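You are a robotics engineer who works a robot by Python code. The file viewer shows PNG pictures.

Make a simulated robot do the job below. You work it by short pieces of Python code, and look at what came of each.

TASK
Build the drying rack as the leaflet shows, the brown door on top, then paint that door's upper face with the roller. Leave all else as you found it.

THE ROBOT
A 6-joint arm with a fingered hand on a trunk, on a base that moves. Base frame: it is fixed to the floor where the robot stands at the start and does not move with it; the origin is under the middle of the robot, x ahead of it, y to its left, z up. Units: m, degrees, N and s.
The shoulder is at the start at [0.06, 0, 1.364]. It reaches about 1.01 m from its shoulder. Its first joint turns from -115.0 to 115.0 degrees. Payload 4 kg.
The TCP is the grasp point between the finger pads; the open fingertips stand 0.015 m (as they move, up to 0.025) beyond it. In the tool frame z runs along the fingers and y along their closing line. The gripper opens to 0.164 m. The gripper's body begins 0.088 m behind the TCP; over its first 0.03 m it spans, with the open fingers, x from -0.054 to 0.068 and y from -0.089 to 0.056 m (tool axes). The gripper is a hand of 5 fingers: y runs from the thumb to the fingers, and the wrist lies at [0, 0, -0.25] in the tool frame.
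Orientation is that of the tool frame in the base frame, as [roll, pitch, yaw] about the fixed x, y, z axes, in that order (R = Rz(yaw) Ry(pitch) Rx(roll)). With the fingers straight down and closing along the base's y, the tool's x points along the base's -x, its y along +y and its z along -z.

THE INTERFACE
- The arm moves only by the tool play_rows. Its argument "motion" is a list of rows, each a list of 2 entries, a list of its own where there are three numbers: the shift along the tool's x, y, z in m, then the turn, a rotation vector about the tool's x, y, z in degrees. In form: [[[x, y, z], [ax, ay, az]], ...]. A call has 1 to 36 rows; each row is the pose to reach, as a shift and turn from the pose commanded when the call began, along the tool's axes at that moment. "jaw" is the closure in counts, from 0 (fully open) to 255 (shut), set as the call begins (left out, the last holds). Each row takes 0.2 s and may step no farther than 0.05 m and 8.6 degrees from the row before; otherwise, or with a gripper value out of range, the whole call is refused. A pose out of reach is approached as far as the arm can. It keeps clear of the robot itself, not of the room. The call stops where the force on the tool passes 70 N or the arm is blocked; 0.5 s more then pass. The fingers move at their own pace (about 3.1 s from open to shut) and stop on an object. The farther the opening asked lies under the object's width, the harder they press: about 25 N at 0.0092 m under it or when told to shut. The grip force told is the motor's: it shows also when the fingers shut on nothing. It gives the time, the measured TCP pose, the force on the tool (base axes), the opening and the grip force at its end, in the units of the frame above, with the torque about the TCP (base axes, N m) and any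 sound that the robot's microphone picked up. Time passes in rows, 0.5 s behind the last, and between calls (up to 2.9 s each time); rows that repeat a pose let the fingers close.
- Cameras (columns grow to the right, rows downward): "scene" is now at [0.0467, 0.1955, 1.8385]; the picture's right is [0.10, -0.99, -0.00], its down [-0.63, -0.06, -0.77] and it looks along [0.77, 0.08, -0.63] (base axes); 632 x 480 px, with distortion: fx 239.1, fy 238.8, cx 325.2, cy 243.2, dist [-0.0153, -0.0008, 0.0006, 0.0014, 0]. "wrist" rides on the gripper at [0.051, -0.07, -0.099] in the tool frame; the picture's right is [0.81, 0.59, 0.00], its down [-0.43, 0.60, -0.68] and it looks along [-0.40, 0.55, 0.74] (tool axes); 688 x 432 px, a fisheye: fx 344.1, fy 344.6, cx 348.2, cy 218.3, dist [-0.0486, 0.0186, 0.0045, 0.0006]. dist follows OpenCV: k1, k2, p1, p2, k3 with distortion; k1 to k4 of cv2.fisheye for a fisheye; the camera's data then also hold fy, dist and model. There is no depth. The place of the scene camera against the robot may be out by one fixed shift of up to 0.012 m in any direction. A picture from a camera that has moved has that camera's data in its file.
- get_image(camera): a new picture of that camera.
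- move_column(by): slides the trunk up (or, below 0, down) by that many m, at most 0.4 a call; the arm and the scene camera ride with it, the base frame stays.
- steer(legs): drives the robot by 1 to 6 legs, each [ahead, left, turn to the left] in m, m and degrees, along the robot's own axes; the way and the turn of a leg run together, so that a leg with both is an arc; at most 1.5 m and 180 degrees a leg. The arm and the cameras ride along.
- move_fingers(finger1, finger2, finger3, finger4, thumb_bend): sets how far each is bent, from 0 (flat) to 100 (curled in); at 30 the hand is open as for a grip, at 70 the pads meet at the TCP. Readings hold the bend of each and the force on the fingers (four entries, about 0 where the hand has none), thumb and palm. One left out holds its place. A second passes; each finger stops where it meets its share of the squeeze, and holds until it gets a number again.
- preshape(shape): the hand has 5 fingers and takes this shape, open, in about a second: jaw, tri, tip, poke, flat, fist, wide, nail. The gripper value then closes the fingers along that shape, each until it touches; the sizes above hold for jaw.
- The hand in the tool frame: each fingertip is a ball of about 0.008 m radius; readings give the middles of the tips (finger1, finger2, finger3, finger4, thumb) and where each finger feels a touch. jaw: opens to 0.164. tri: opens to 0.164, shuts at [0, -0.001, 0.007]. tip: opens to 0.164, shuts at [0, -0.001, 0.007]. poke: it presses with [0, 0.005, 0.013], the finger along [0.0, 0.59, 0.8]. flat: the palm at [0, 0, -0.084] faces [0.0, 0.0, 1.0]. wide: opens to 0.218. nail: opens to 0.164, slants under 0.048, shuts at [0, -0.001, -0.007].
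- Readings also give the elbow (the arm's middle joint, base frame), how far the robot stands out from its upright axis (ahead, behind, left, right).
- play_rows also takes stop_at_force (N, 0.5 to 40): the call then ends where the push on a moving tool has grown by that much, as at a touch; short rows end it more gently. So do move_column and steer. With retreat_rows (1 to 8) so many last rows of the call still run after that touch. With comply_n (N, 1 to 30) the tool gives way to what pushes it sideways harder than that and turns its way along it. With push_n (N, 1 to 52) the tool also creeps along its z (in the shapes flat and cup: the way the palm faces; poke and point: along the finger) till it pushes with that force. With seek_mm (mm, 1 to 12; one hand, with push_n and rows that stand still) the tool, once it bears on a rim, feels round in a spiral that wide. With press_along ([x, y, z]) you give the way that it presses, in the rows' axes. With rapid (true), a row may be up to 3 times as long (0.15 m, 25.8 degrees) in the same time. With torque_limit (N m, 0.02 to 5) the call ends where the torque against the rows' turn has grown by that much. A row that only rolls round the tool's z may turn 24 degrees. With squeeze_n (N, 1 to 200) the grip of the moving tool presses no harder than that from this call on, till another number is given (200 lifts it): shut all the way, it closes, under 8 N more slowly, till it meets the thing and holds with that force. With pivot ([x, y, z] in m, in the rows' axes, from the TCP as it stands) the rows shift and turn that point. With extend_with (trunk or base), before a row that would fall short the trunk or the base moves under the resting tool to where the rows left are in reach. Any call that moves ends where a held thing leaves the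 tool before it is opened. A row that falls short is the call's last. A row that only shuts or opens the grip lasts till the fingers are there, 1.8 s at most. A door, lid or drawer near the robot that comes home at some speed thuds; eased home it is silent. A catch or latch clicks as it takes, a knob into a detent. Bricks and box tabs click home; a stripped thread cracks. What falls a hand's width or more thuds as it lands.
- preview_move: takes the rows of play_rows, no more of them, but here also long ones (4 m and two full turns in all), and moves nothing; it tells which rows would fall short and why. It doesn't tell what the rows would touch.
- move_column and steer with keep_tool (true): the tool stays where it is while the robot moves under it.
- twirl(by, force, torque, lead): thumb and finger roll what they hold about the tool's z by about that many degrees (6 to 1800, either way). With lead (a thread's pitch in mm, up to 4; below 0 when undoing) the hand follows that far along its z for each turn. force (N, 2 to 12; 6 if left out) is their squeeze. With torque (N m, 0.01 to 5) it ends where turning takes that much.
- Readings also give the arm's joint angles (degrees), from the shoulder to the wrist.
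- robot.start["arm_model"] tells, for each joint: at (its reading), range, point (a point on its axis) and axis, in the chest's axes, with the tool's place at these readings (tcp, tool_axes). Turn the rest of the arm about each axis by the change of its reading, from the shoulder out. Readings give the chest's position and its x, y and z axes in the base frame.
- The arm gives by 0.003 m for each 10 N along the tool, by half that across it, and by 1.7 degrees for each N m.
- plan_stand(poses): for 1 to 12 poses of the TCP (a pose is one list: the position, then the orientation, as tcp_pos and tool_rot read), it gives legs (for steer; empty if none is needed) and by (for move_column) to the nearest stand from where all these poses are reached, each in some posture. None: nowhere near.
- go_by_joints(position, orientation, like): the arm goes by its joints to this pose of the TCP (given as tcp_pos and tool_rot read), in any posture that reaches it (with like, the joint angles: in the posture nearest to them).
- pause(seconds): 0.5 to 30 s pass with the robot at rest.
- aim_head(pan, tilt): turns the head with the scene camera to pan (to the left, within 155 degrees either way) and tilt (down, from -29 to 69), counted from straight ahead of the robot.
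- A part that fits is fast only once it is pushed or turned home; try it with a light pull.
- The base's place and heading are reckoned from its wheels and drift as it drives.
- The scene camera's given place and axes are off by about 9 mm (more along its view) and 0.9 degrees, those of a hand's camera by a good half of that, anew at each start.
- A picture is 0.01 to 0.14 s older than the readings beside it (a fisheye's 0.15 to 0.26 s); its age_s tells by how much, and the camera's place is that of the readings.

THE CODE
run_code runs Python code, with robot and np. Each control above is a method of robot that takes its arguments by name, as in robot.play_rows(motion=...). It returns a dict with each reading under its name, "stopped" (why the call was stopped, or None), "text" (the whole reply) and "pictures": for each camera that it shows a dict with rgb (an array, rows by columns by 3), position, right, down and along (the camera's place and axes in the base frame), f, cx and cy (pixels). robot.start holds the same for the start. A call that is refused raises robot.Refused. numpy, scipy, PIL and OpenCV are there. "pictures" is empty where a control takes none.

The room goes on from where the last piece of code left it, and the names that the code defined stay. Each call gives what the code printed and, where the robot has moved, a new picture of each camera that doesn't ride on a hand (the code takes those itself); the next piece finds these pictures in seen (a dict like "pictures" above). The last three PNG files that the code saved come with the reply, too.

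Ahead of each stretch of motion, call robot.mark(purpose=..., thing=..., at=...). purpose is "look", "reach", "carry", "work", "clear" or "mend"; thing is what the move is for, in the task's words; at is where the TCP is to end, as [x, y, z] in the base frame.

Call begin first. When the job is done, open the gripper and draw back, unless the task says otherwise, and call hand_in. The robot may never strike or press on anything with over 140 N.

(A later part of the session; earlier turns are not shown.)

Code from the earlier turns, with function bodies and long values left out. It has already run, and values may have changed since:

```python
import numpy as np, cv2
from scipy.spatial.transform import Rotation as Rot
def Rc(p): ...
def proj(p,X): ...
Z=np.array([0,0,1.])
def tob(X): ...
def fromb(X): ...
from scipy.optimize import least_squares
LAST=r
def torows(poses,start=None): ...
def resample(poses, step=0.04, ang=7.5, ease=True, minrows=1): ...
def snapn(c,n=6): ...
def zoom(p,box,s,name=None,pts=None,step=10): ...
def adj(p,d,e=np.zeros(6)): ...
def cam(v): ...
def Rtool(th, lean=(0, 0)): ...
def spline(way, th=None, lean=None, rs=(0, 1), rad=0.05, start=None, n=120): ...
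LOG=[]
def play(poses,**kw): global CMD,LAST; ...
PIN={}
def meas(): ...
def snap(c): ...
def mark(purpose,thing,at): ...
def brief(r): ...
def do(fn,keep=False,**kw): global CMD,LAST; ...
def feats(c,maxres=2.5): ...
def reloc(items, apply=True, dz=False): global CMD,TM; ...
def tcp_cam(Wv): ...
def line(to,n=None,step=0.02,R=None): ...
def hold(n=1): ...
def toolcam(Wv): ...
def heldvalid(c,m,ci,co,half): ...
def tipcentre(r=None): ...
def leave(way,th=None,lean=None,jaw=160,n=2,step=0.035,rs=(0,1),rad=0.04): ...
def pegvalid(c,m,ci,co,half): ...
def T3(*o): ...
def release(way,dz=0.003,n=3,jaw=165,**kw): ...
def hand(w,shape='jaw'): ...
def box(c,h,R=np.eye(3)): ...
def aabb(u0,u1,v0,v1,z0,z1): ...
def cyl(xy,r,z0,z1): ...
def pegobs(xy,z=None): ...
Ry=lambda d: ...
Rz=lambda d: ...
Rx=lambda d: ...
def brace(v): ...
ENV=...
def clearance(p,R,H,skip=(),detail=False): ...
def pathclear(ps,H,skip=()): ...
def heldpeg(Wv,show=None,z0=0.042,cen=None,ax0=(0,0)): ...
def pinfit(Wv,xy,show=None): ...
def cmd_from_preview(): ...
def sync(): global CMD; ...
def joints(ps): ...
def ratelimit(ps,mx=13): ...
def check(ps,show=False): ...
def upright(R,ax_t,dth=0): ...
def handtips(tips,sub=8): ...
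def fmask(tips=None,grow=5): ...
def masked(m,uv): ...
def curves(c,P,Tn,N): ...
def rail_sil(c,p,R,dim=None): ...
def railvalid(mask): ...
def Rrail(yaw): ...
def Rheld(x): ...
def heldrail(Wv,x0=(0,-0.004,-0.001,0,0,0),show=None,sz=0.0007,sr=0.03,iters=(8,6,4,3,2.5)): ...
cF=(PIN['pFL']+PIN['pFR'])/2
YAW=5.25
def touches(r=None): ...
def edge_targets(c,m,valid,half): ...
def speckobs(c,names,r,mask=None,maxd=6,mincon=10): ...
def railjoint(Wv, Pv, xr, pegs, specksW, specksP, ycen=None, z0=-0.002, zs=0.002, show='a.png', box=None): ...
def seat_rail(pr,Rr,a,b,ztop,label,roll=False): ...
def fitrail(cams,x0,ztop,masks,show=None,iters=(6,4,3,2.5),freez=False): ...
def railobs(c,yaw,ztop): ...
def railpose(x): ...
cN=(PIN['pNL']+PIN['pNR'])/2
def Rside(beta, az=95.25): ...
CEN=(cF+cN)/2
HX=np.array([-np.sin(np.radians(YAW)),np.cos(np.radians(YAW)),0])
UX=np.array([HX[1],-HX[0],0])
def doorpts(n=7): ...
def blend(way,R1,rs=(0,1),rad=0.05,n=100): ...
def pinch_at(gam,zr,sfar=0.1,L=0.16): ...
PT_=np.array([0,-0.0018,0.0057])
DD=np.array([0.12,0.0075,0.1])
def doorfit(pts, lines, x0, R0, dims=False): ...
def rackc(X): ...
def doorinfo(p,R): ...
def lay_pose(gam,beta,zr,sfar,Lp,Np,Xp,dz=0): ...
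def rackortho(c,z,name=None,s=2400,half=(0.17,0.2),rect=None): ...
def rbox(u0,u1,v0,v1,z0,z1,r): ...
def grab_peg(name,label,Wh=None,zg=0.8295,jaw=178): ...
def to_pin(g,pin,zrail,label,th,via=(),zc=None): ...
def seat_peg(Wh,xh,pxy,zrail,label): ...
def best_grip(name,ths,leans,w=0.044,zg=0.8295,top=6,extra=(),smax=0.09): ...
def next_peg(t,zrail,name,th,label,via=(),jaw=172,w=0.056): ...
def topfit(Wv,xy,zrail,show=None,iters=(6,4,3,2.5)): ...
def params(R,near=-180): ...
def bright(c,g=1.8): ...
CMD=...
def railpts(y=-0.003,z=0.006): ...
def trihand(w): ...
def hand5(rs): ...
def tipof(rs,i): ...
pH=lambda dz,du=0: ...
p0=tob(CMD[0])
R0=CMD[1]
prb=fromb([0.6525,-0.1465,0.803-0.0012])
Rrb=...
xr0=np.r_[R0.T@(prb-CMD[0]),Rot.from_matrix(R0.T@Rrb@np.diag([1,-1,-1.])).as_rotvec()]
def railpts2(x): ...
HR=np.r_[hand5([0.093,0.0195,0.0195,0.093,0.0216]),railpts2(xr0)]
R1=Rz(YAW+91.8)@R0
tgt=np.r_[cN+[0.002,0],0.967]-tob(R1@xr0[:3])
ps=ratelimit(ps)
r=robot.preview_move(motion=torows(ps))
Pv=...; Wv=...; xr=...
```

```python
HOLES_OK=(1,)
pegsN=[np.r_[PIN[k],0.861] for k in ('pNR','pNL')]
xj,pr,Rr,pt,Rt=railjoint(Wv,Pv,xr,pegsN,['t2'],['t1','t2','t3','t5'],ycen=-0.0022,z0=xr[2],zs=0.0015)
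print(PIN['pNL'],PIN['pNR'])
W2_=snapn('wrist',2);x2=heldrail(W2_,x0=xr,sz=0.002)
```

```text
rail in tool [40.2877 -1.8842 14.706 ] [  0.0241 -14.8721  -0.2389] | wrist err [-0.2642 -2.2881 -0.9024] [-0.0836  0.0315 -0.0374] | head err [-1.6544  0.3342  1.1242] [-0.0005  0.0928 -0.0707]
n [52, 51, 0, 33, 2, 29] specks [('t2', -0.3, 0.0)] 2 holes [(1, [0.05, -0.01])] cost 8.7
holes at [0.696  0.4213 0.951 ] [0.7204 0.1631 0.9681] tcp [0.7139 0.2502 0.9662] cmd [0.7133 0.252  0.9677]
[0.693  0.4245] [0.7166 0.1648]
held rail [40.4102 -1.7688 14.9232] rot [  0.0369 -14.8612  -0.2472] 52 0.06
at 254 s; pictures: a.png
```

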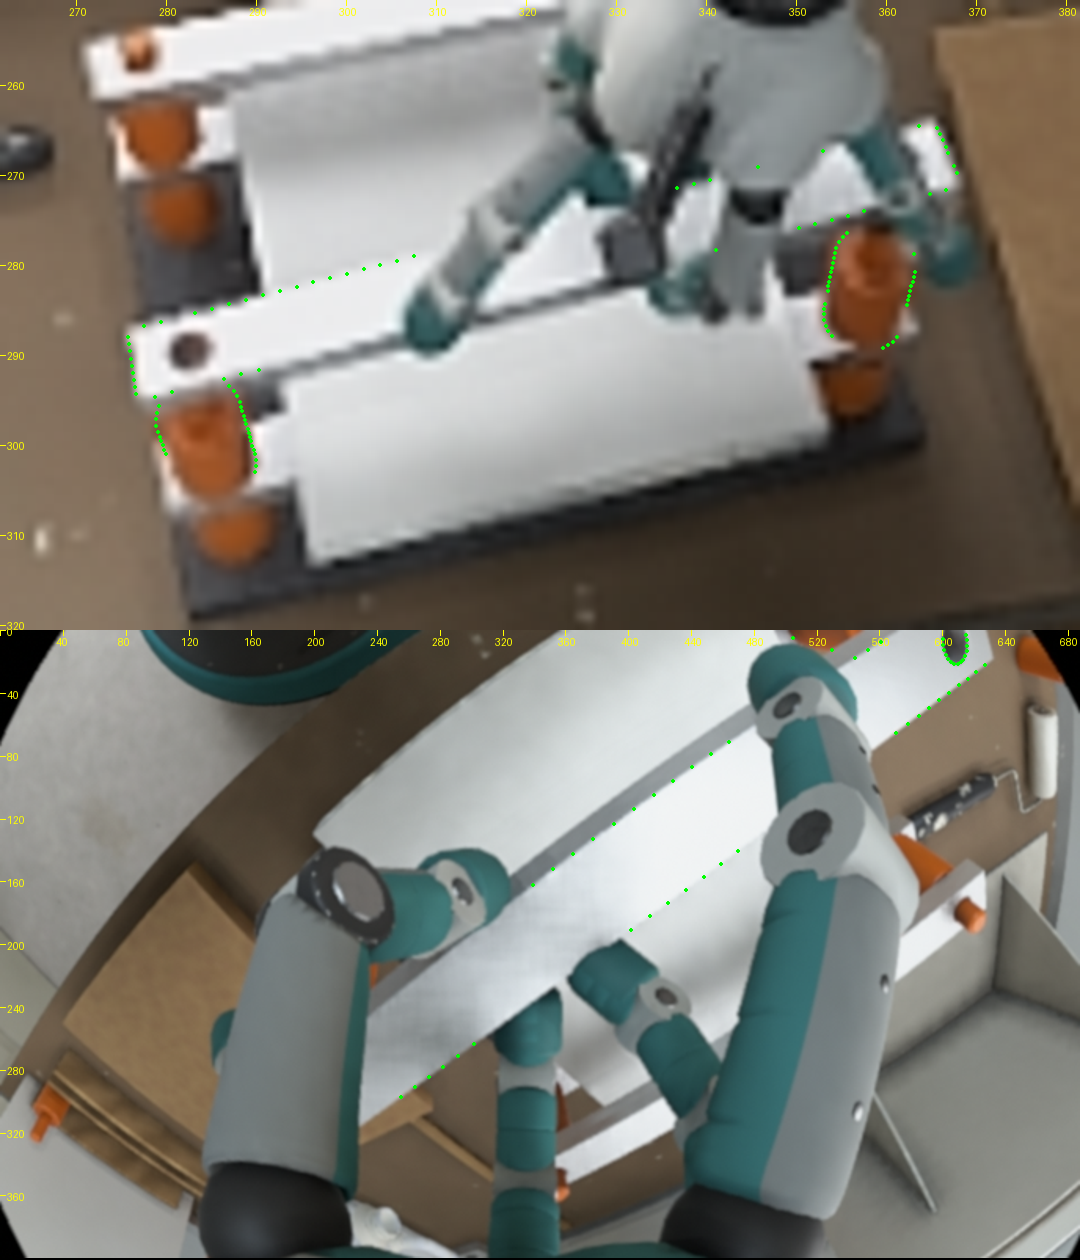

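```python
pn,Rn=seat_rail(pr,Rr,PIN['pNL']+[0.0005,0.0],PIN['pNR']+[0.0005,0.0],0.920,'rail')
print(tob(meas()[0]-pn(0.920)))
Wv=snapn('wrist',3);Pv=snapn('scene',6)
zoom(Wv,(0,0,688,432),1.5,'b.png',step=40);zoom(Pv,(255,230,385,330),8,'a.png')
```

```text
turn [ 3.767   0.3423 -0.2195] shift [-3.0272  1.976  -2.6867] seat tcp [0.7102 0.254  0.9254]
rows 11 ik err 0.0 q min [ -6.  13.   0. 134.  20.  30. -29.] max [ -4.  20.   0. 135.  31.  35. -16.] max step 8.0
t 256.4 stopped None tcp [0.7114 0.2527 0.9269] th,lean [-174.8   -1.8   14.5] F [-0.2 -0.1  8.4] T [-0.01  0.05 -0.03] w 0.0289 gf 25.1 ff [0.0, 16.6, 14.7, 0.0, 31.2, 0.0] q [-4.3, 19.4, 0.0, 134.7, 30.3, 30.0, -28.2]
  > touch: [-, [0.0109, 0.0102, 0.0061], [-0.0126, 0.0106, 0.0052], -, [-0.0005, -0.0171, 0.006]]
  meas-cmd mm [ 1.1 -1.3  4. ] deg [-0.19  0.12  0.18]
[ 0.0044 -0.0062  0.0459]
at 256 s; pictures: scene, b.png, a.png
```

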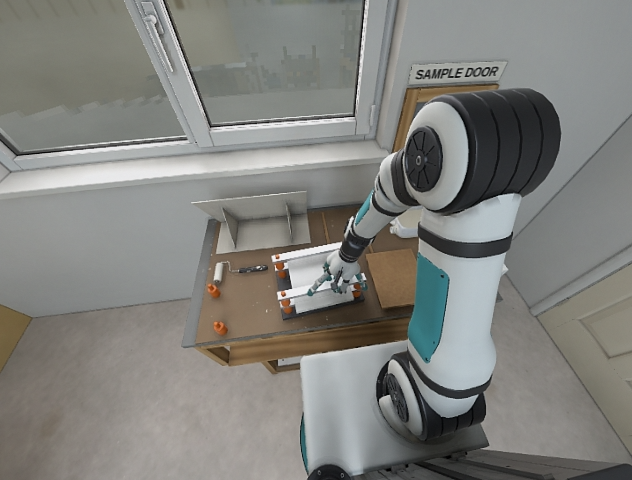

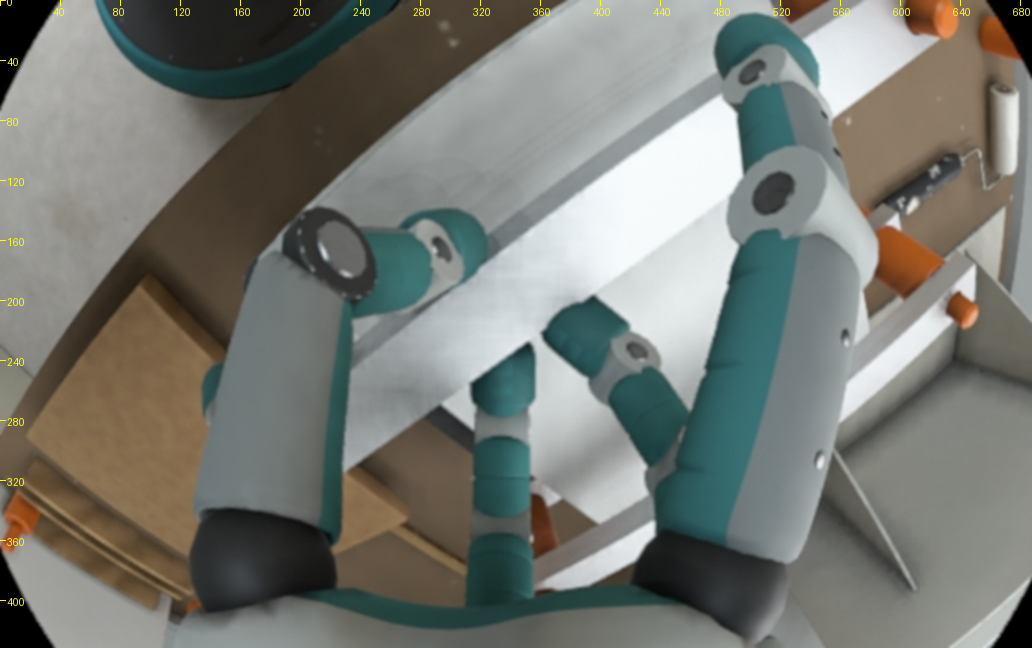

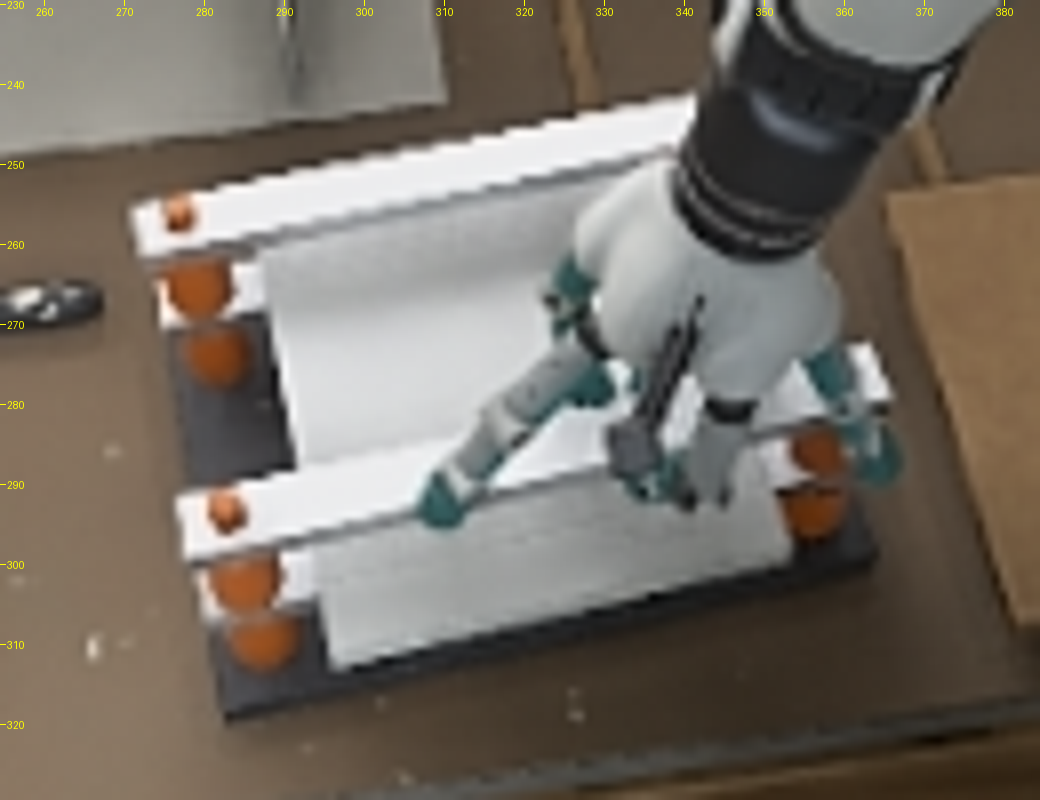

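```python
ENV['railN2']=railobs(cN,YAW,0.920)
print(DD)
p0=tob(CMD[0]);R_=CMD[1]
hovD=np.array([0.757,-0.290,1.035])
psA=[(fromb(p0+[0,0,0.004]),R_)]*3+resample(spline([p0+[0,0,0.095],[0.74,-0.1,1.04],hovD+[0,0.02,0.005],hovD],th=-270.7,lean=(0,0),rs=(0.15,0.85),rad=0.06),step=0.045)
psA=ratelimit(psA);check(psA);pathclear(psA[4:],hand(0.05,'tri'))
zr=0.923;R50=Rside(50)
key=[(fromb(hovD),Rtool(-270.7)),(fromb([0.757,-0.29,0.953]),Rtool(-270.7)),(fromb([0.757,-0.29,1.02]),Rtool(-270.7)),(fromb(pinch_at(56,zr+0.035,0.094))-R50@PT_,R50)]+[lay_pose(g_,50-(56-g_)*28/56,zr,0.105,0.162,0.0077,0) for g_ in (56,40,25,10,0)]
Q,E=joints(psA+key);print(Q[-10:].round(0),E[-9:].round(2),[tob(p).round(3) for p,R in key])
```

```text
[0.12   0.0075 0.1   ]
rows 22 ik err 0.0 q min [ -4.   6.   0.  84.   0.  30. -29.] max [ 48.  37.   0. 135.  31.  60.  48.] max step 7.0
clearance 16 [('white2', 0.0356, 2), ('H', 0.1788, 4), ('I', 0.1858, 0), ('tray', 0.1944, 0)]
[[ 48.  37.   0.  84.   0.  60.  42.]
 [ 48.  37.   0.  84.   0.  60.  42.]
 [ 48.  43.   0.  85.   0.  51.  42.]
 [ 48.  38.   0.  84.   0.  58.  42.]
 [  2.  13.   0. 119.  46.  63.  55.]
 [  1.  16.   0. 121.  48.  59.  52.]
 [  8.  24.   0. 119.  53.  65.  40.]
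 [ 14.  33.   0. 116.  56.  70.  31.]
 [ 17.  44.   0. 112.  58.  75.  24.]
 [ 19.  51.   0. 108.  60.  78.  20.]] [0. 0. 0. 0. 0. 0. 0. 0. 0.] [array([ 0.757, -0.29 ,  1.035]), array([ 0.757, -0.29 ,  0.953]), array([ 0.757, -0.29 ,  1.02 ]), array([0.779, 0.307, 1.098]), array([0.778, 0.317, 1.065]), array([0.781, 0.282, 1.036]), array([0.784, 0.257, 1.   ]), array([0.785, 0.243, 0.96 ]), array([0.785, 0.239, 0.931])]
at 256 s; pictures: none, as the robot has not moved
```

```python
mark('clear','rail',p0+[0,0,0.09])
play(psA[:7],jaw=178)
mark('reach','white door',[0.757,-0.29,0.953])
play(psA[7:])
Wv=snapn('wrist',3);Pv=snapn('scene',6);c=cam(Wv);W29=Wv;P15=Pv
def boxpts(u0,u1,v0,v1,z):
    return np.array([[u,v,z] for u in np.linspace(u0,u1,25) for v in (v0,v1)])
zoom(Wv,(0,0,688,432),1.5,'b.png',pts=proj(c,fromb(boxpts(0.637,0.877,-0.2935,-0.2785,0.990))),step=40);zoom(Pv,(255,195,475,335),4.8,'a.png')
print(tob(tcp_cam(Wv)[0]))
```

```text
t 258.5 stopped None tcp [0.7172 0.1733 1.0247] th,lean [-184.4   -1.5   13.3] F [ 1.   0.6 -0.2] T [ 0.01  0.   -0.01] w 0.0505 gf 0.0 ff [0.1, 0.0, 0.0, 0.0, 0.0, 0.0] q [7.4, 5.7, 0.0, 132.4, 17.9, 46.6, -16.4]
  meas-cmd mm [0.2 0.1 1.7] deg [ 0.02 -0.05  0.06]
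t 262.5 stopped None tcp [ 0.758  -0.2906  1.0351] th,lean [-270.5   -0.2    0.2] F [-0.  -1.1  0.2] T [-0.02  0.    0.02] w 0.0505 gf 0.1 ff [0.0, 0.1, 0.0, 0.0, 0.1, 0.1] q [48.0, 36.2, 0.0, 84.3, 0.0, 59.6, 42.2]
  meas-cmd mm [ 1.  -0.6  0.1] deg [0.2  0.2  0.24]
[ 0.758  -0.2907  1.0342]
at 263 s; pictures: scene, b.png, a.png
```

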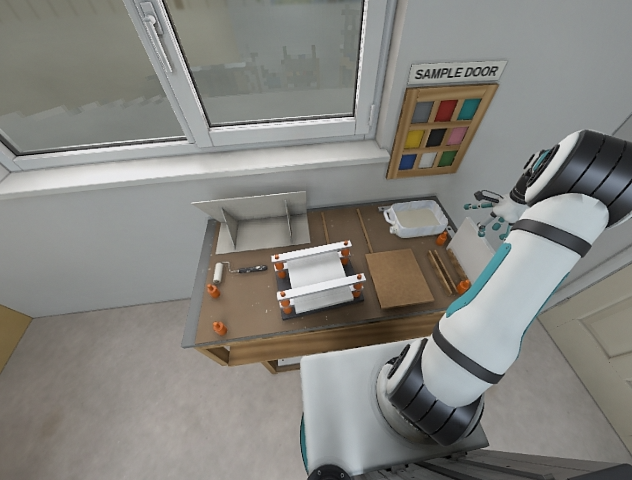

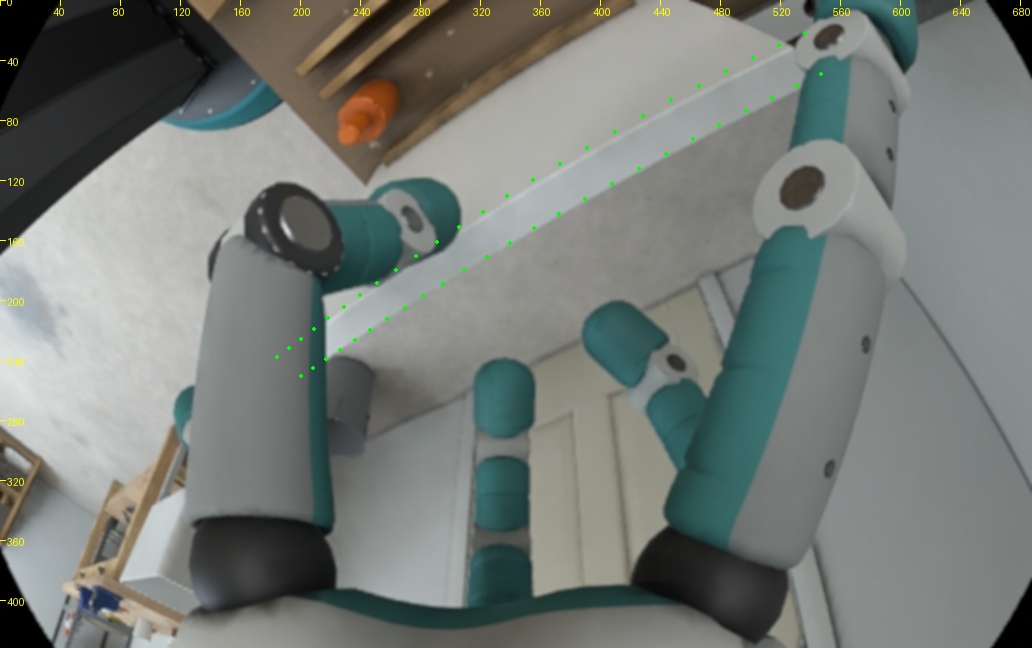

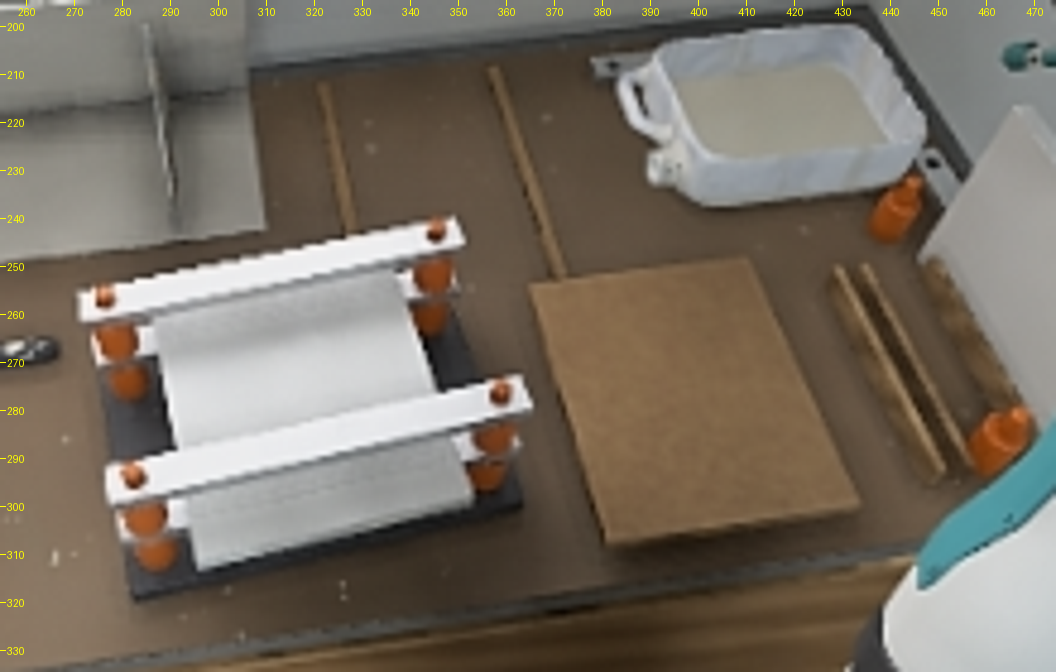

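```python
g=np.array([0.7565,-0.2903,0.953])
ps=line(g,step=0.025);assert check(ps)<1
play(ps,jaw=186);assert np.linalg.norm(LAST['force'])<4
play(hold(3),jaw=255);print(LAST['fingertips'])
assert 0.012<LAST['grip_width']<0.018
Wv=snapn('wrist',2);zoom(Wv,(0,0,688,432),1.3,'b.png',step=40)
ENV.pop('white2',None)
HD=np.r_[hand(0.015,'tri'),doorpts()]
zr=0.923
p0=tob(CMD[0]);pE=fromb(pinch_at(56,zr+0.035,0.097))-R50@PT_
psB=resample(blend([p0+[0,0,0.10],[0.765,-0.17,1.13],[0.775,0.12,1.15],tob(pE)],R50,rs=(0.25,0.95),rad=0.06),step=0.04,ang=6)
psB=ratelimit(psB);check(psB,True);pathclear(psB[3:],HD,())
for p,R in psB: print(tob(p).round(3),clearance(p,R,HD,(),True)[:2])
```

```text
rows 5 ik err 0.0 q min [48. 36.  0. 84. -0. 51. 42.] max [48. 43.  0. 86. -0. 60. 42.] max step 2.0
t 263.9 stopped None tcp [ 0.7563 -0.2902  0.9516] th,lean [-270.5   -0.2    0.3] F [ 0.5  0.1 -0.1] T [-0.02  0.03 -0.01] w 0.0436 gf 0.1 ff [0.0, 0.0, 0.0, 0.1, 0.1, 0.0] q [48.0, 43.0, 0.0, 86.0, 0.0, 51.2, 42.2]
  meas-cmd mm [-0.2  0.1 -1.4] deg [0.3  0.2  0.24]
t 266.6 stopped None tcp [ 0.756  -0.2908  0.9513] th,lean [-270.5   -0.2    0.2] F [ 0.7 -0.7 -1.4] T [ 0.01 -0.01  0.  ] w 0.0155 gf 25.2 ff [0.1, 13.4, 12.7, 0.0, 23.4, 0.0] q [48.1, 42.9, 0.0, 86.0, 0.0, 51.2, 42.1]
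  > mean force: [-0.1, -0.28, -0.14]
  > touch: [-, [0.0062, 0.0064, 0.0059], [-0.0064, 0.007, 0.0053], -, [0.0004, -0.0084, 0.0054]]
  meas-cmd mm [-0.5 -0.5 -1.7] deg [0.2  0.2  0.24]
[[0.1, -0.0327, -0.0002], [0.0075, 0.0111, 0.0068], [-0.007, 0.011, 0.0051], [-0.0992, -0.0321, -0.0001], [-0.0002, -0.0143, 0.0053]]
rows 20 ik err 0.0 q min [ 1.  9.  0. 86. -0. 51. 42.] max [ 48.  43.   0. 120.  46.  74.  56.] max step 5.0
[[ 48.  43.   0.  86.  -0.  51.  42.]
 [ 48.  41.   0.  86.  -0.  53.  42.]
 [ 48.  38.   0.  86.  -0.  57.  42.]
 [ 47.  34.   0.  86.  -0.  60.  43.]
 [ 45.  29.   0.  89.  -0.  62.  45.]
 [ 43.  25.   0.  93.  -0.  63.  48.]
 [ 40.  21.   0.  95.   1.  65.  49.]
 [ 38.  18.   0.  98.   3.  67.  50.]
 [ 36.  16.   0. 100.   6.  69.  51.]
 [ 33.  14.   0. 102.   9.  70.  52.]
 [ 31.  13.   0. 105.  12.  71.  53.]
 [ 29.  11.   0. 106.  15.  73.  53.]
 [ 26.  10.   0. 108.  19.  74.  54.]
 [ 23.   9.   0. 110.  23.  74.  54.]
 [ 20.   9.   0. 112.  27.  74.  55.]
 [ 17.   9.   0. 114.  31.  73.  55.]
 [ 14.  10.   0. 116.  35.  71.  55.]
 [ 10.  11.   0. 117.  39.  69.  54.]
 [  6.  12.   0. 119.  43.  67.  54.]
 [  3.  12.   0. 119.  45.  64.  55.]
 [  1.  13.   0. 120.  46.  63.  56.]]
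clearance 16 [('t2FL', 0.0353, 9), ('t2NL', 0.0357, 9), ('railF2', 0.047, 9), ('railN2', 0.047, 9)]
[ 0.757 -0.29   0.974] [('slat4', -0.0033, 9), ('slat3', 0.0023, 9)]
[ 0.757 -0.289  1.013] [('I', 0.0242, 9), ('slat4', 0.0286, 9)]
[ 0.758 -0.276  1.049] [('H', 0.032, 9), ('I', 0.0342, 9)]
[ 0.759 -0.251  1.077] [('H', 0.0523, 9), ('I', 0.058, 9)]
[ 0.762 -0.219  1.099] [('H', 0.0741, 9), ('I', 0.0859, 9)]
[ 0.764 -0.185  1.116] [('H', 0.1025, 9), ('tray', 0.1109, 9)]
[ 0.766 -0.148  1.128] [('tray', 0.1194, 9), ('H', 0.1367, 9)]
[ 0.767 -0.11   1.134] [('tray', 0.1247, 9), ('brown', 0.1502, 9)]
[ 0.768 -0.072  1.137] [('tray', 0.1386, 9), ('brown', 0.1538, 9)]
[ 0.77  -0.034  1.139] [('railN2', 0.1451, 9), ('t2NR', 0.1523, 9)]
[0.771 0.005 1.142] [('railN2', 0.1072, 9), ('t2NR', 0.1104, 9)]
[0.772 0.043 1.145] [('t2NR', 0.0775, 9), ('railN2', 0.082, 9)]
[0.774 0.082 1.147] [('t2NR', 0.0626, 9), ('t2FR', 0.0652, 9)]
[0.775 0.12  1.145] [('t2FR', 0.065, 9), ('t2NR', 0.0671, 9)]
[0.776 0.158 1.139] [('railF2', 0.0748, 9), ('railN2', 0.0757, 9)]
[0.776 0.195 1.129] [('railF2', 0.0701, 9), ('railN2', 0.0708, 9)]
[0.777 0.232 1.119] [('railF2', 0.0643, 9), ('railN2', 0.0646, 9)]
[0.778 0.269 1.109] [('railF2', 0.0577, 9), ('railN2', 0.0577, 9)]
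[0.778 0.297 1.102] [('t2FL', 0.0443, 9), ('t2NL', 0.0452, 9)]
[0.779 0.31  1.098] [('t2FL', 0.0353, 9), ('t2NL', 0.0357, 9)]
at 267 s; pictures: scene, b.png
```

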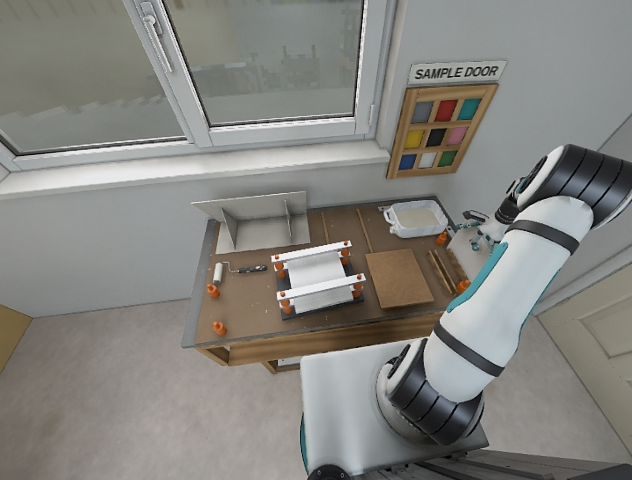

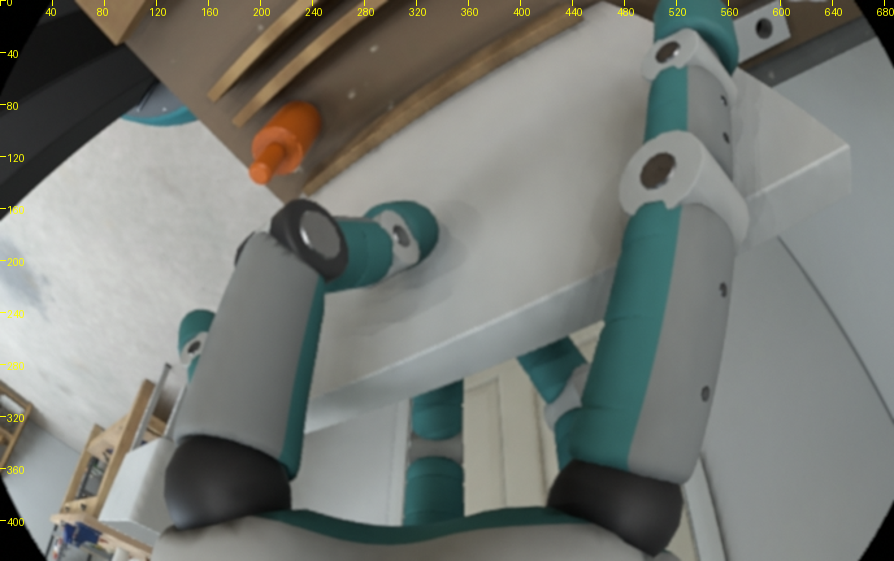

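```python
mark('carry','white door',tob(lay_pose(0,22,zr,0.105,0.162,0.0077,0)[0]))
play(psB,stop_at_force=None) if False else play(psB)
print(LAST['fingertips'])
Wv=snapn('wrist',3);Pv=snapn('scene',6)
zoom(Wv,(0,0,688,432),1.5,'b.png',step=20);zoom(Pv,(250,195,400,325),7,'a.png')
```

```text
t 271.9 stopped None tcp [0.7782 0.3091 1.0975] th,lean [-264.8   -3.6   39.6] F [-0.2 -0.6 -5.6] T [-0.17  0.01  0.03] w 0.0155 gf 25.3 ff [0.1, 15.7, 14.0, 0.1, 25.3, 0.0] q [1.7, 12.1, 0.0, 119.9, 45.7, 63.0, 55.5]
  > touch: [-, [0.0071, 0.0059, 0.0082], [-0.006, 0.0058, 0.0077], -, [-0.0003, -0.0099, 0.0058]]
  meas-cmd mm [-0.5 -1.1 -0.5] deg [-0.2  -0.02 -0.01]
[[0.1, -0.0327, -0.0002], [0.0069, 0.0102, 0.0052], [-0.0069, 0.0098, 0.0059], [-0.0888, -0.0282, 0.0042], [-0.0004, -0.0134, 0.0057]]
at 272 s; pictures: scene, b.png, a.png
```

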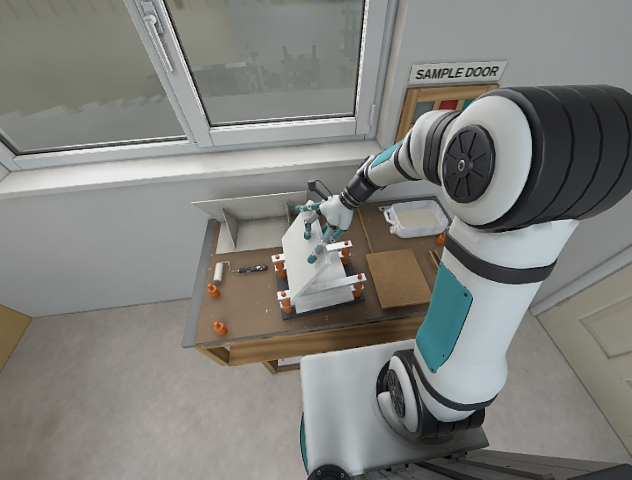

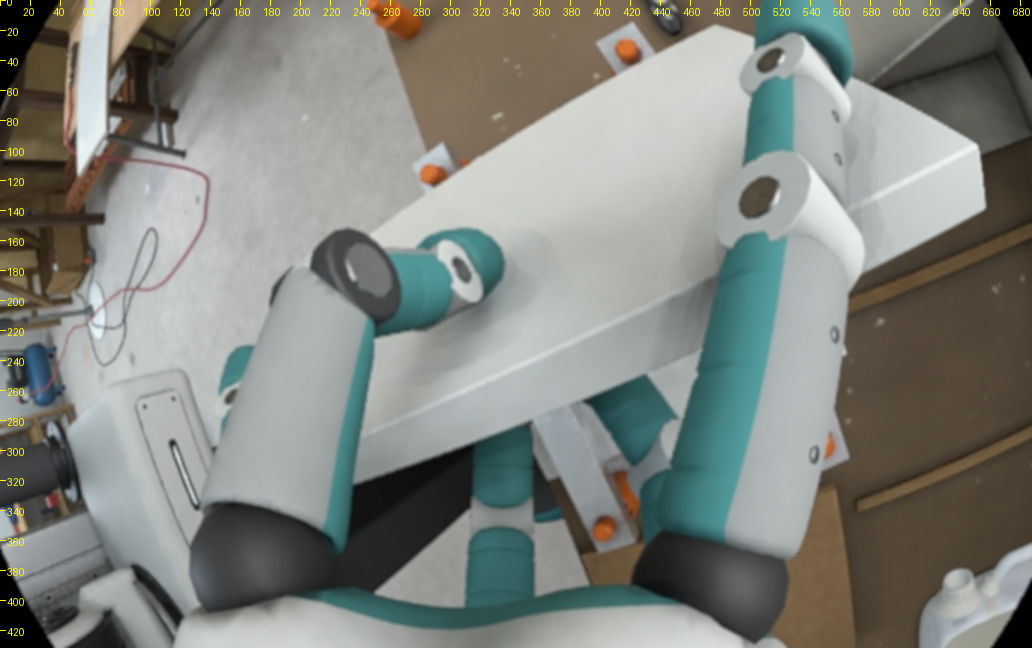

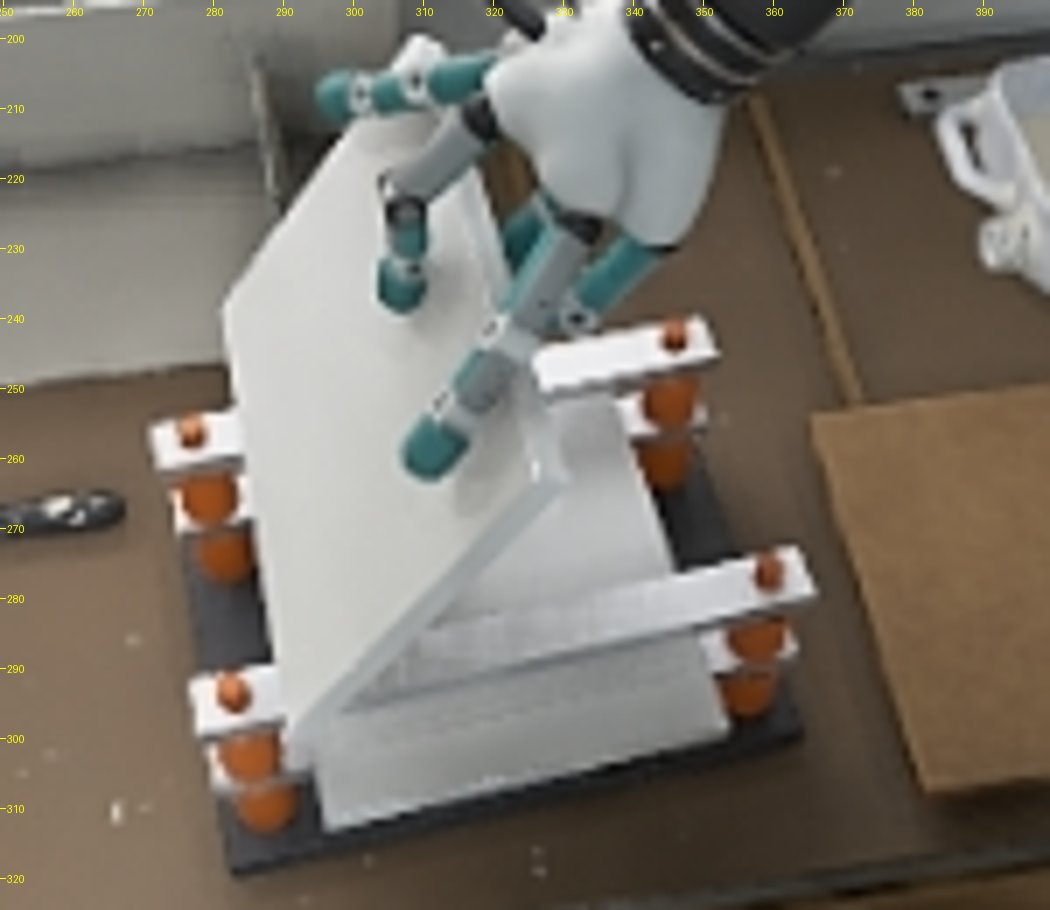

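```python
cw,cp=cam(Wv),cam(Pv)
# local head/wrist correction from the rack's pins
pins2=[np.r_[PIN[k],0.934] for k in ('pFL','pFR','pNR','pNL')]
pts=[(cw,(1,-1,-1),(650.5,96),1),(cw,(1,1,-1),(656.3,138),1),(cw,(1,-1,1),(476.5,17),1),
     (cp,(1,-1,1),(281.3,238.6),0.7),(cp,(-1,-1,1),(290.4,299.6),0.7),(cp,(-1,-1,-1),(326,263.1),0.7),(cp,(-1,1,-1),(330.7,263.9),0.7)]
lines=[(cw,(1,-1,1),(-1,-1,1),(333.3,99.7),0.7),(cw,(1,-1,1),(-1,-1,1),(426.7,42),0.7),(cw,(1,-1,-1),(-1,-1,-1),(266.7,277.5),0.7),(cw,(1,-1,-1),(-1,-1,-1),(460,191),0.7),(cw,(1,1,-1),(-1,1,-1),(266.7,311),0.7),(cw,(1,1,-1),(-1,1,-1),(440,243),0.7)]
Rg=Rside(56);pd,Rd=doorfit(pts,lines,CMD[0]+Rg@[0,0,0.066],Rg);doorinfo(pd,Rd)
def dooredges(p,R,n=20):
    P=[]
    for a in range(3):
        o=[i for i in range(3) if i!=a]
        for s1 in (1,-1):
            for s2 in (1,-1):
                for t in np.linspace(-1,1,n if a!=1 else 3):
                    s=np.zeros(3);s[a]=t;s[o[0]]=s1;s[o[1]]=s2;P.append(p+R@(DD*s))
    return np.array(P)
E_=np.r_[dooredges(pd,Rd),fromb(np.array(pins2))]
zoom(Wv,(0,0,688,432),1.5,'b.png',pts=proj(cw,E_),step=20);zoom(Pv,(250,195,400,325),7,'a.png',pts=proj(cp,E_))
pc,Rc_=tcp_cam(Wv);pin_=pc+Rc_@PT_;print('pinch in door',Rd.T@(pin_-pd),'pinch rack',rackc(pin_),'cmd pinch',rackc(CMD[0]+CMD[1]@PT_))
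```

```text
res [ 0.5 -0.8 -0.4 -0.2  1.4  0.8 -1.8  1.8 -1.5  1.9 -1.3  1.8 -1.2  1.8 -2.5  1.9  1.2 -1.4  1.   1.   0.   0.   0. ] dims [0.24  0.015 0.2  ]
centre (across,along,z) [0.0006 0.0475 1.0406] X [-0.9127  0.7108] slope 56.3
far lower corners [[0.1224, 0.0948, 0.9547], [-0.1175, 0.0986, 0.9517]] near lower [[0.1186, -0.0161, 1.1211], [-0.1214, -0.0122, 1.1181]]
pinch in door [ 0.001  -0.0027 -0.0633] pinch rack [0.0004 0.0147 1.0948] cmd pinch [0.     0.0137 1.0948]
at 272 s; pictures: b.png, a.png
```

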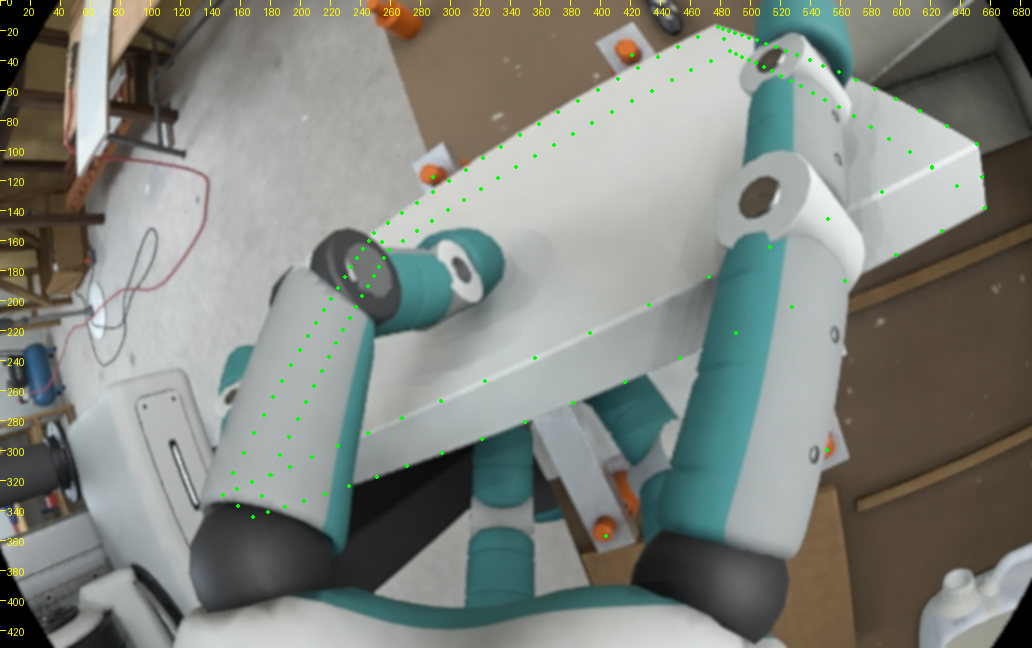

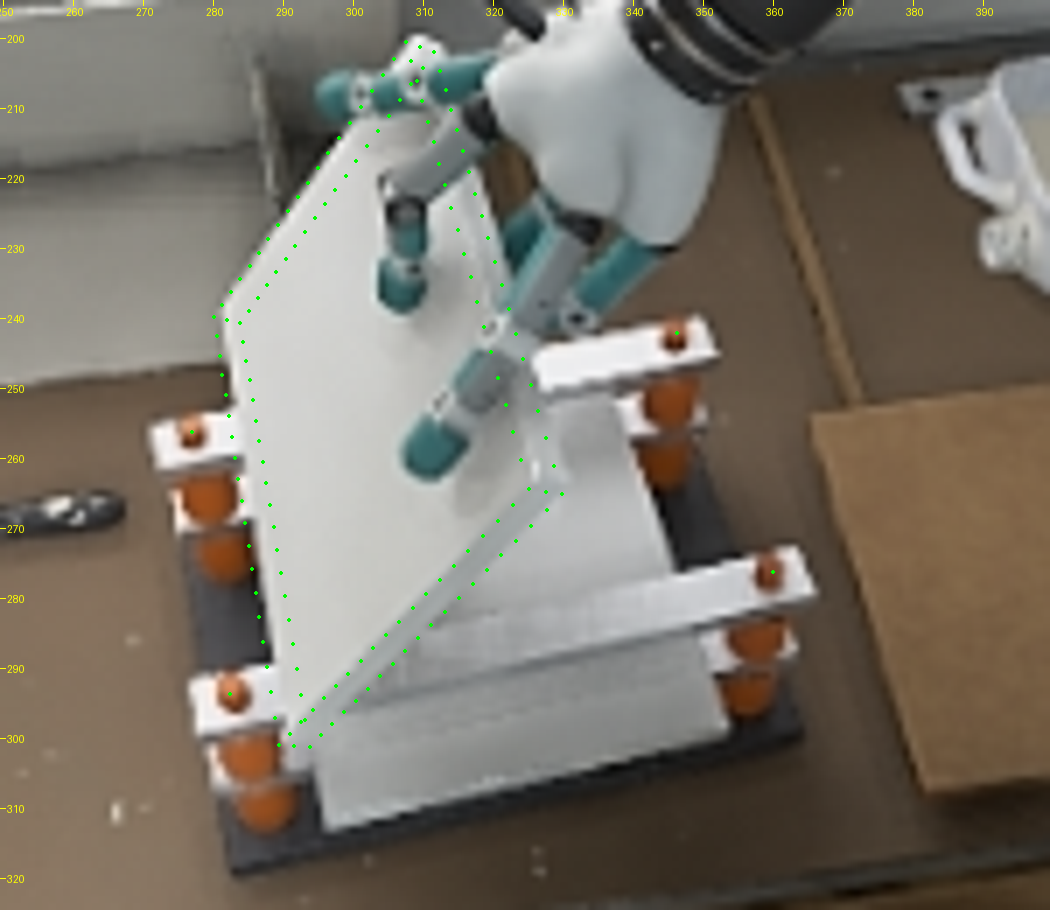

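```python
for i,(p,d,e) in enumerate(LOG):
    if abs(p[0]-0.785)<0.02 and 0.1<p[1]<0.34 and p[2]>0.85: print(i,rackc(fromb(p)).round(4),d.round(1))
print([ (g_,rackc(lay_pose(g_,b_,0.861,0.1,0.162,0.0077,0)[0]).round(4)) for g_,b_ in ((56,50),(0,22))])
# wrist view error against the rack
mk=fmask(grow=7)
def mod(c,x):
    cc=adj(c,np.zeros(6),x);ms=[rail_sil(cc,fromb(np.r_[cc_,0.920]),Rrail(YAW)) for cc_ in (cF,cN)]
    return np.concatenate([m[0] for m in ms]),np.concatenate([m[1] for m in ms]),np.concatenate([m[2] for m in ms])
zoom(Wv,(260,0,460,140),5,'a.png',pts=mod(cw,np.zeros(6))[0])
zoom(Wv,(340,250,580,380),4.3,'b.png',pts=mod(cw,np.zeros(6))[0])
```

```text
41 [0.     0.0057 1.036 ] [-1.5 -0.6  0.1]
42 [-0.0036 -0.0522  0.9393] [-0.2 -2.2 -0.1]
43 [-0.0036 -0.07    0.871 ] [-0.4 -2.3  5.7]
44 [-0.0036 -0.0625  0.877 ] [-0.1 -0.9  1.2]
91 [0.     0.0087 1.098 ] [-0.5 -1.1 -0.5]
[(56, array([0.    , 0.0108, 1.0028])), (0, array([ 0.    , -0.068 ,  0.8692]))]
at 272 s; pictures: a.png, b.png
```

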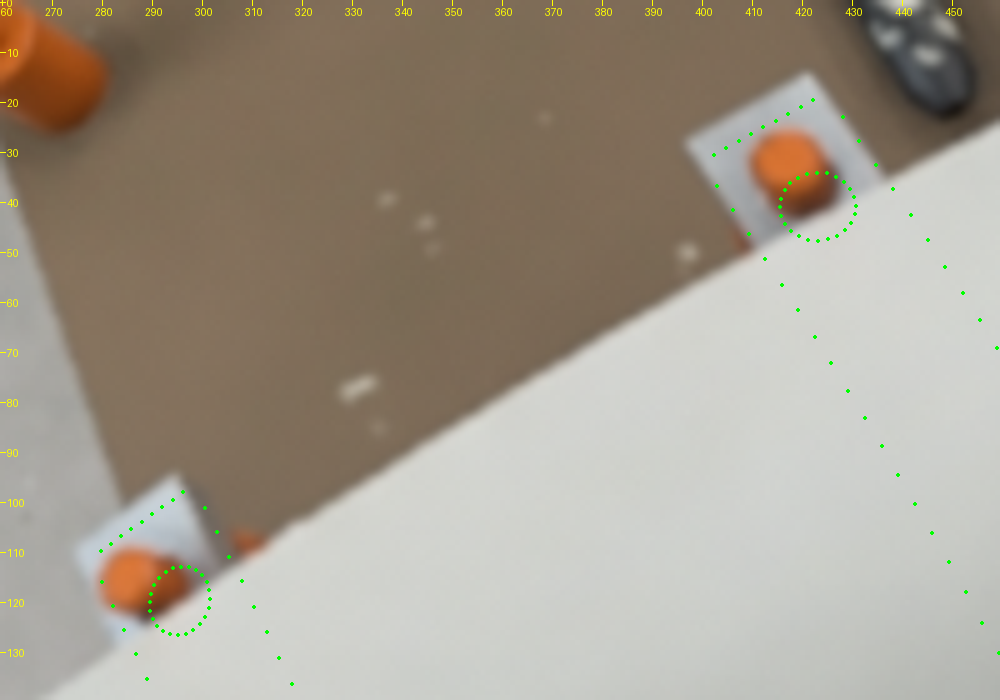

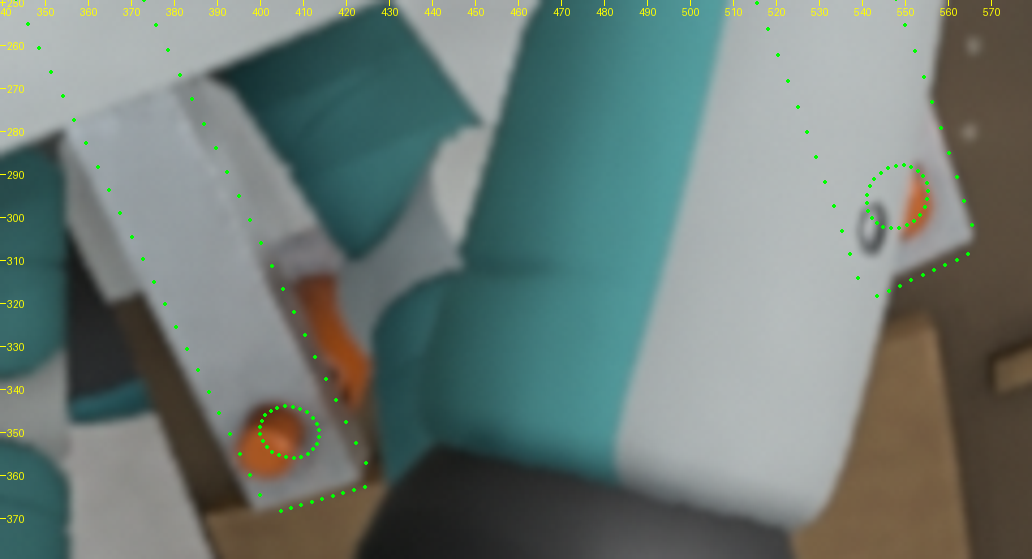

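```python
def rk(a,l,z): return fromb(np.r_[CEN,z]+a*UX+l*HX)
aF=(np.r_[cF-CEN,0]@UX);aN=(np.r_[cN-CEN,0]@UX);print(aF,aN)
obs=[(rk(aF-.0141,.1502,.92),(396.7,28.3)),(rk(aF+.0141,.1502,.92),(421,14)),(rk(aN-.0141,.1502,.92),(274.2,109)),(rk(aN+.0141,.1502,.92),(295,94)),(rk(aN-.0141,-.1502,.92),(398.5,367.7)),(rk(aN+.0141,-.1502,.92),(421.5,360.5)),(rk(aF+.0141,-.1502,.92),(566,304.5))]
def viewerr(c,obs,sp=0.004,sr=0.004):
    f=lambda x:np.r_[np.concatenate([proj(adj(c,np.zeros(6),x),X)[0]-uv for X,uv in obs]),x[:3]/sp,x[3:]/sr]
    s=least_squares(f,np.zeros(6),x_scale=1e-3);print('err',tob(s.x[:3])*1000,np.degrees(tob(s.x[3:])),s.fun[:-6].round(1));return s.x
e=viewerr(cw,obs);cw2=adj(cw,np.zeros(6),e)
rp=lambda L:[(cw2 if a[0] is cw else a[0],)+a[1:] for a in L]
pd,Rd=doorfit(rp(pts),rp(lines),pd,Rd);doorinfo(pd,Rd)
tc=toolcam(Wv);Rt=Rc(cw2)@Rc(tc).T;pt=cw2['position']-Rt@tc['position'];pin_=pt+Rt@PT_
print('pinch in door',Rd.T@(pin_-pd),'pinch rack',rackc(pin_),'cmd pinch',rackc(CMD[0]+CMD[1]@PT_))
```

```text
0.07499538167588198 -0.07499538167588186
err [ 1.6058 -4.0438 -2.4703] [ 0.019  -0.0299  0.0748] [-0.7  0.3  0.   0.8 -0.1 -0.8 -0.5 -0.7  0.3 -0.2  1.9 -0.2 -0.8  1. ]
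res [ 0.7 -0.4 -0.5 -0.1  1.6  0.7 -0.2  1.8  0.3  1.3  0.7  1.3  0.7  1.3 -3.1  1.8  0.9 -1.2  0.3  0.6  0.   0.   0. ] dims [0.24  0.015 0.2  ]
centre (across,along,z) [0.0023 0.0436 1.0376] X [-0.9253  0.6028] slope 56.1
far lower corners [[0.124, 0.0911, 0.9516], [-0.116, 0.095, 0.9491]] near lower [[0.1204, -0.0203, 1.1177], [-0.1195, -0.0164, 1.1152]]
pinch in door [ 0.0005 -0.0029 -0.0639] pinch rack [0.0017 0.0104 1.0923] cmd pinch [0.     0.0137 1.0948]
at 272 s; pictures: none, as the robot has not moved
```

```python
def lay2(gam,beta,zr,sfar,Lp,Np,Xp,dz=0,az=95.25):
    g_=np.radians(gam);P=np.r_[CEN,zr+dz]+HX*sfar+Lp*(-np.cos(g_)*HX+np.sin(g_)*Z)+Np*(np.sin(g_)*HX+np.cos(g_)*Z)+Xp*UX
    R=Rside(beta,az);return fromb(P)-R@PT_,R
L2=lambda g_,dz=0:lay2(g_,50-(56-g_)*28/56,0.9225,0.1045,0.164,0.0104+0.0026*(56-g_)/56,-0.0015,dz,96.1)
ps=[L2(56,dz) for dz in (0.020,0.010,0.003)]+[L2(g_) for g_ in (54.5,51,46.5,42,37,32,27,22,17,12.5,8.5,5,2.5,1,0)]
assert check(ps)<1;print(rackc(ps[-1][0]));pathclear(ps,hand5([0.105,0.0125,0.0125,0.093,0.0134]))
mark('work','white door',tob(ps[-1][0]))
play(ps)
Wv=snapn('wrist',3);Pv=snapn('scene',6)
zoom(Wv,(0,0,688,432),1.5,'b.png',step=20);rackortho(cam(Pv),0.935,'a.png')
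```

```text
rows 18 ik err 0.0 q min [  1.  12.   0. 108.  46.  61.  20.] max [ 19.  50.   0. 120.  59.  79.  56.] max step 3.0
[-0.0014 -0.0655  0.936 ]
clearance 17 [('railN2', 0.0192, 2), ('railF2', 0.0205, 1), ('t2NR', 0.0205, 2), ('t2FR', 0.0215, 1)]
t 275.9 stopped None tcp [0.7825 0.2354 0.9377] th,lean [-263.5   -7.4   67.7] F [-0.5  1.2  3.6] T [ 0.24  0.06 -0.02] w 0.0162 gf 24.7 ff [0.1, 17.4, 15.5, 0.1, 35.9, 0.0] q [19.1, 50.0, 0.0, 108.2, 58.5, 78.6, 19.7]
  > touch: [-, [0.0078, 0.0084, 0.0058], [-0.0078, 0.0092, 0.0057], -, [-0.0002, -0.0067, 0.0038]]
  meas-cmd mm [-1.5 -0.8  1.7] deg [ 0.12 -0.19  0.24]
at 276 s; pictures: scene, b.png, a.png
```

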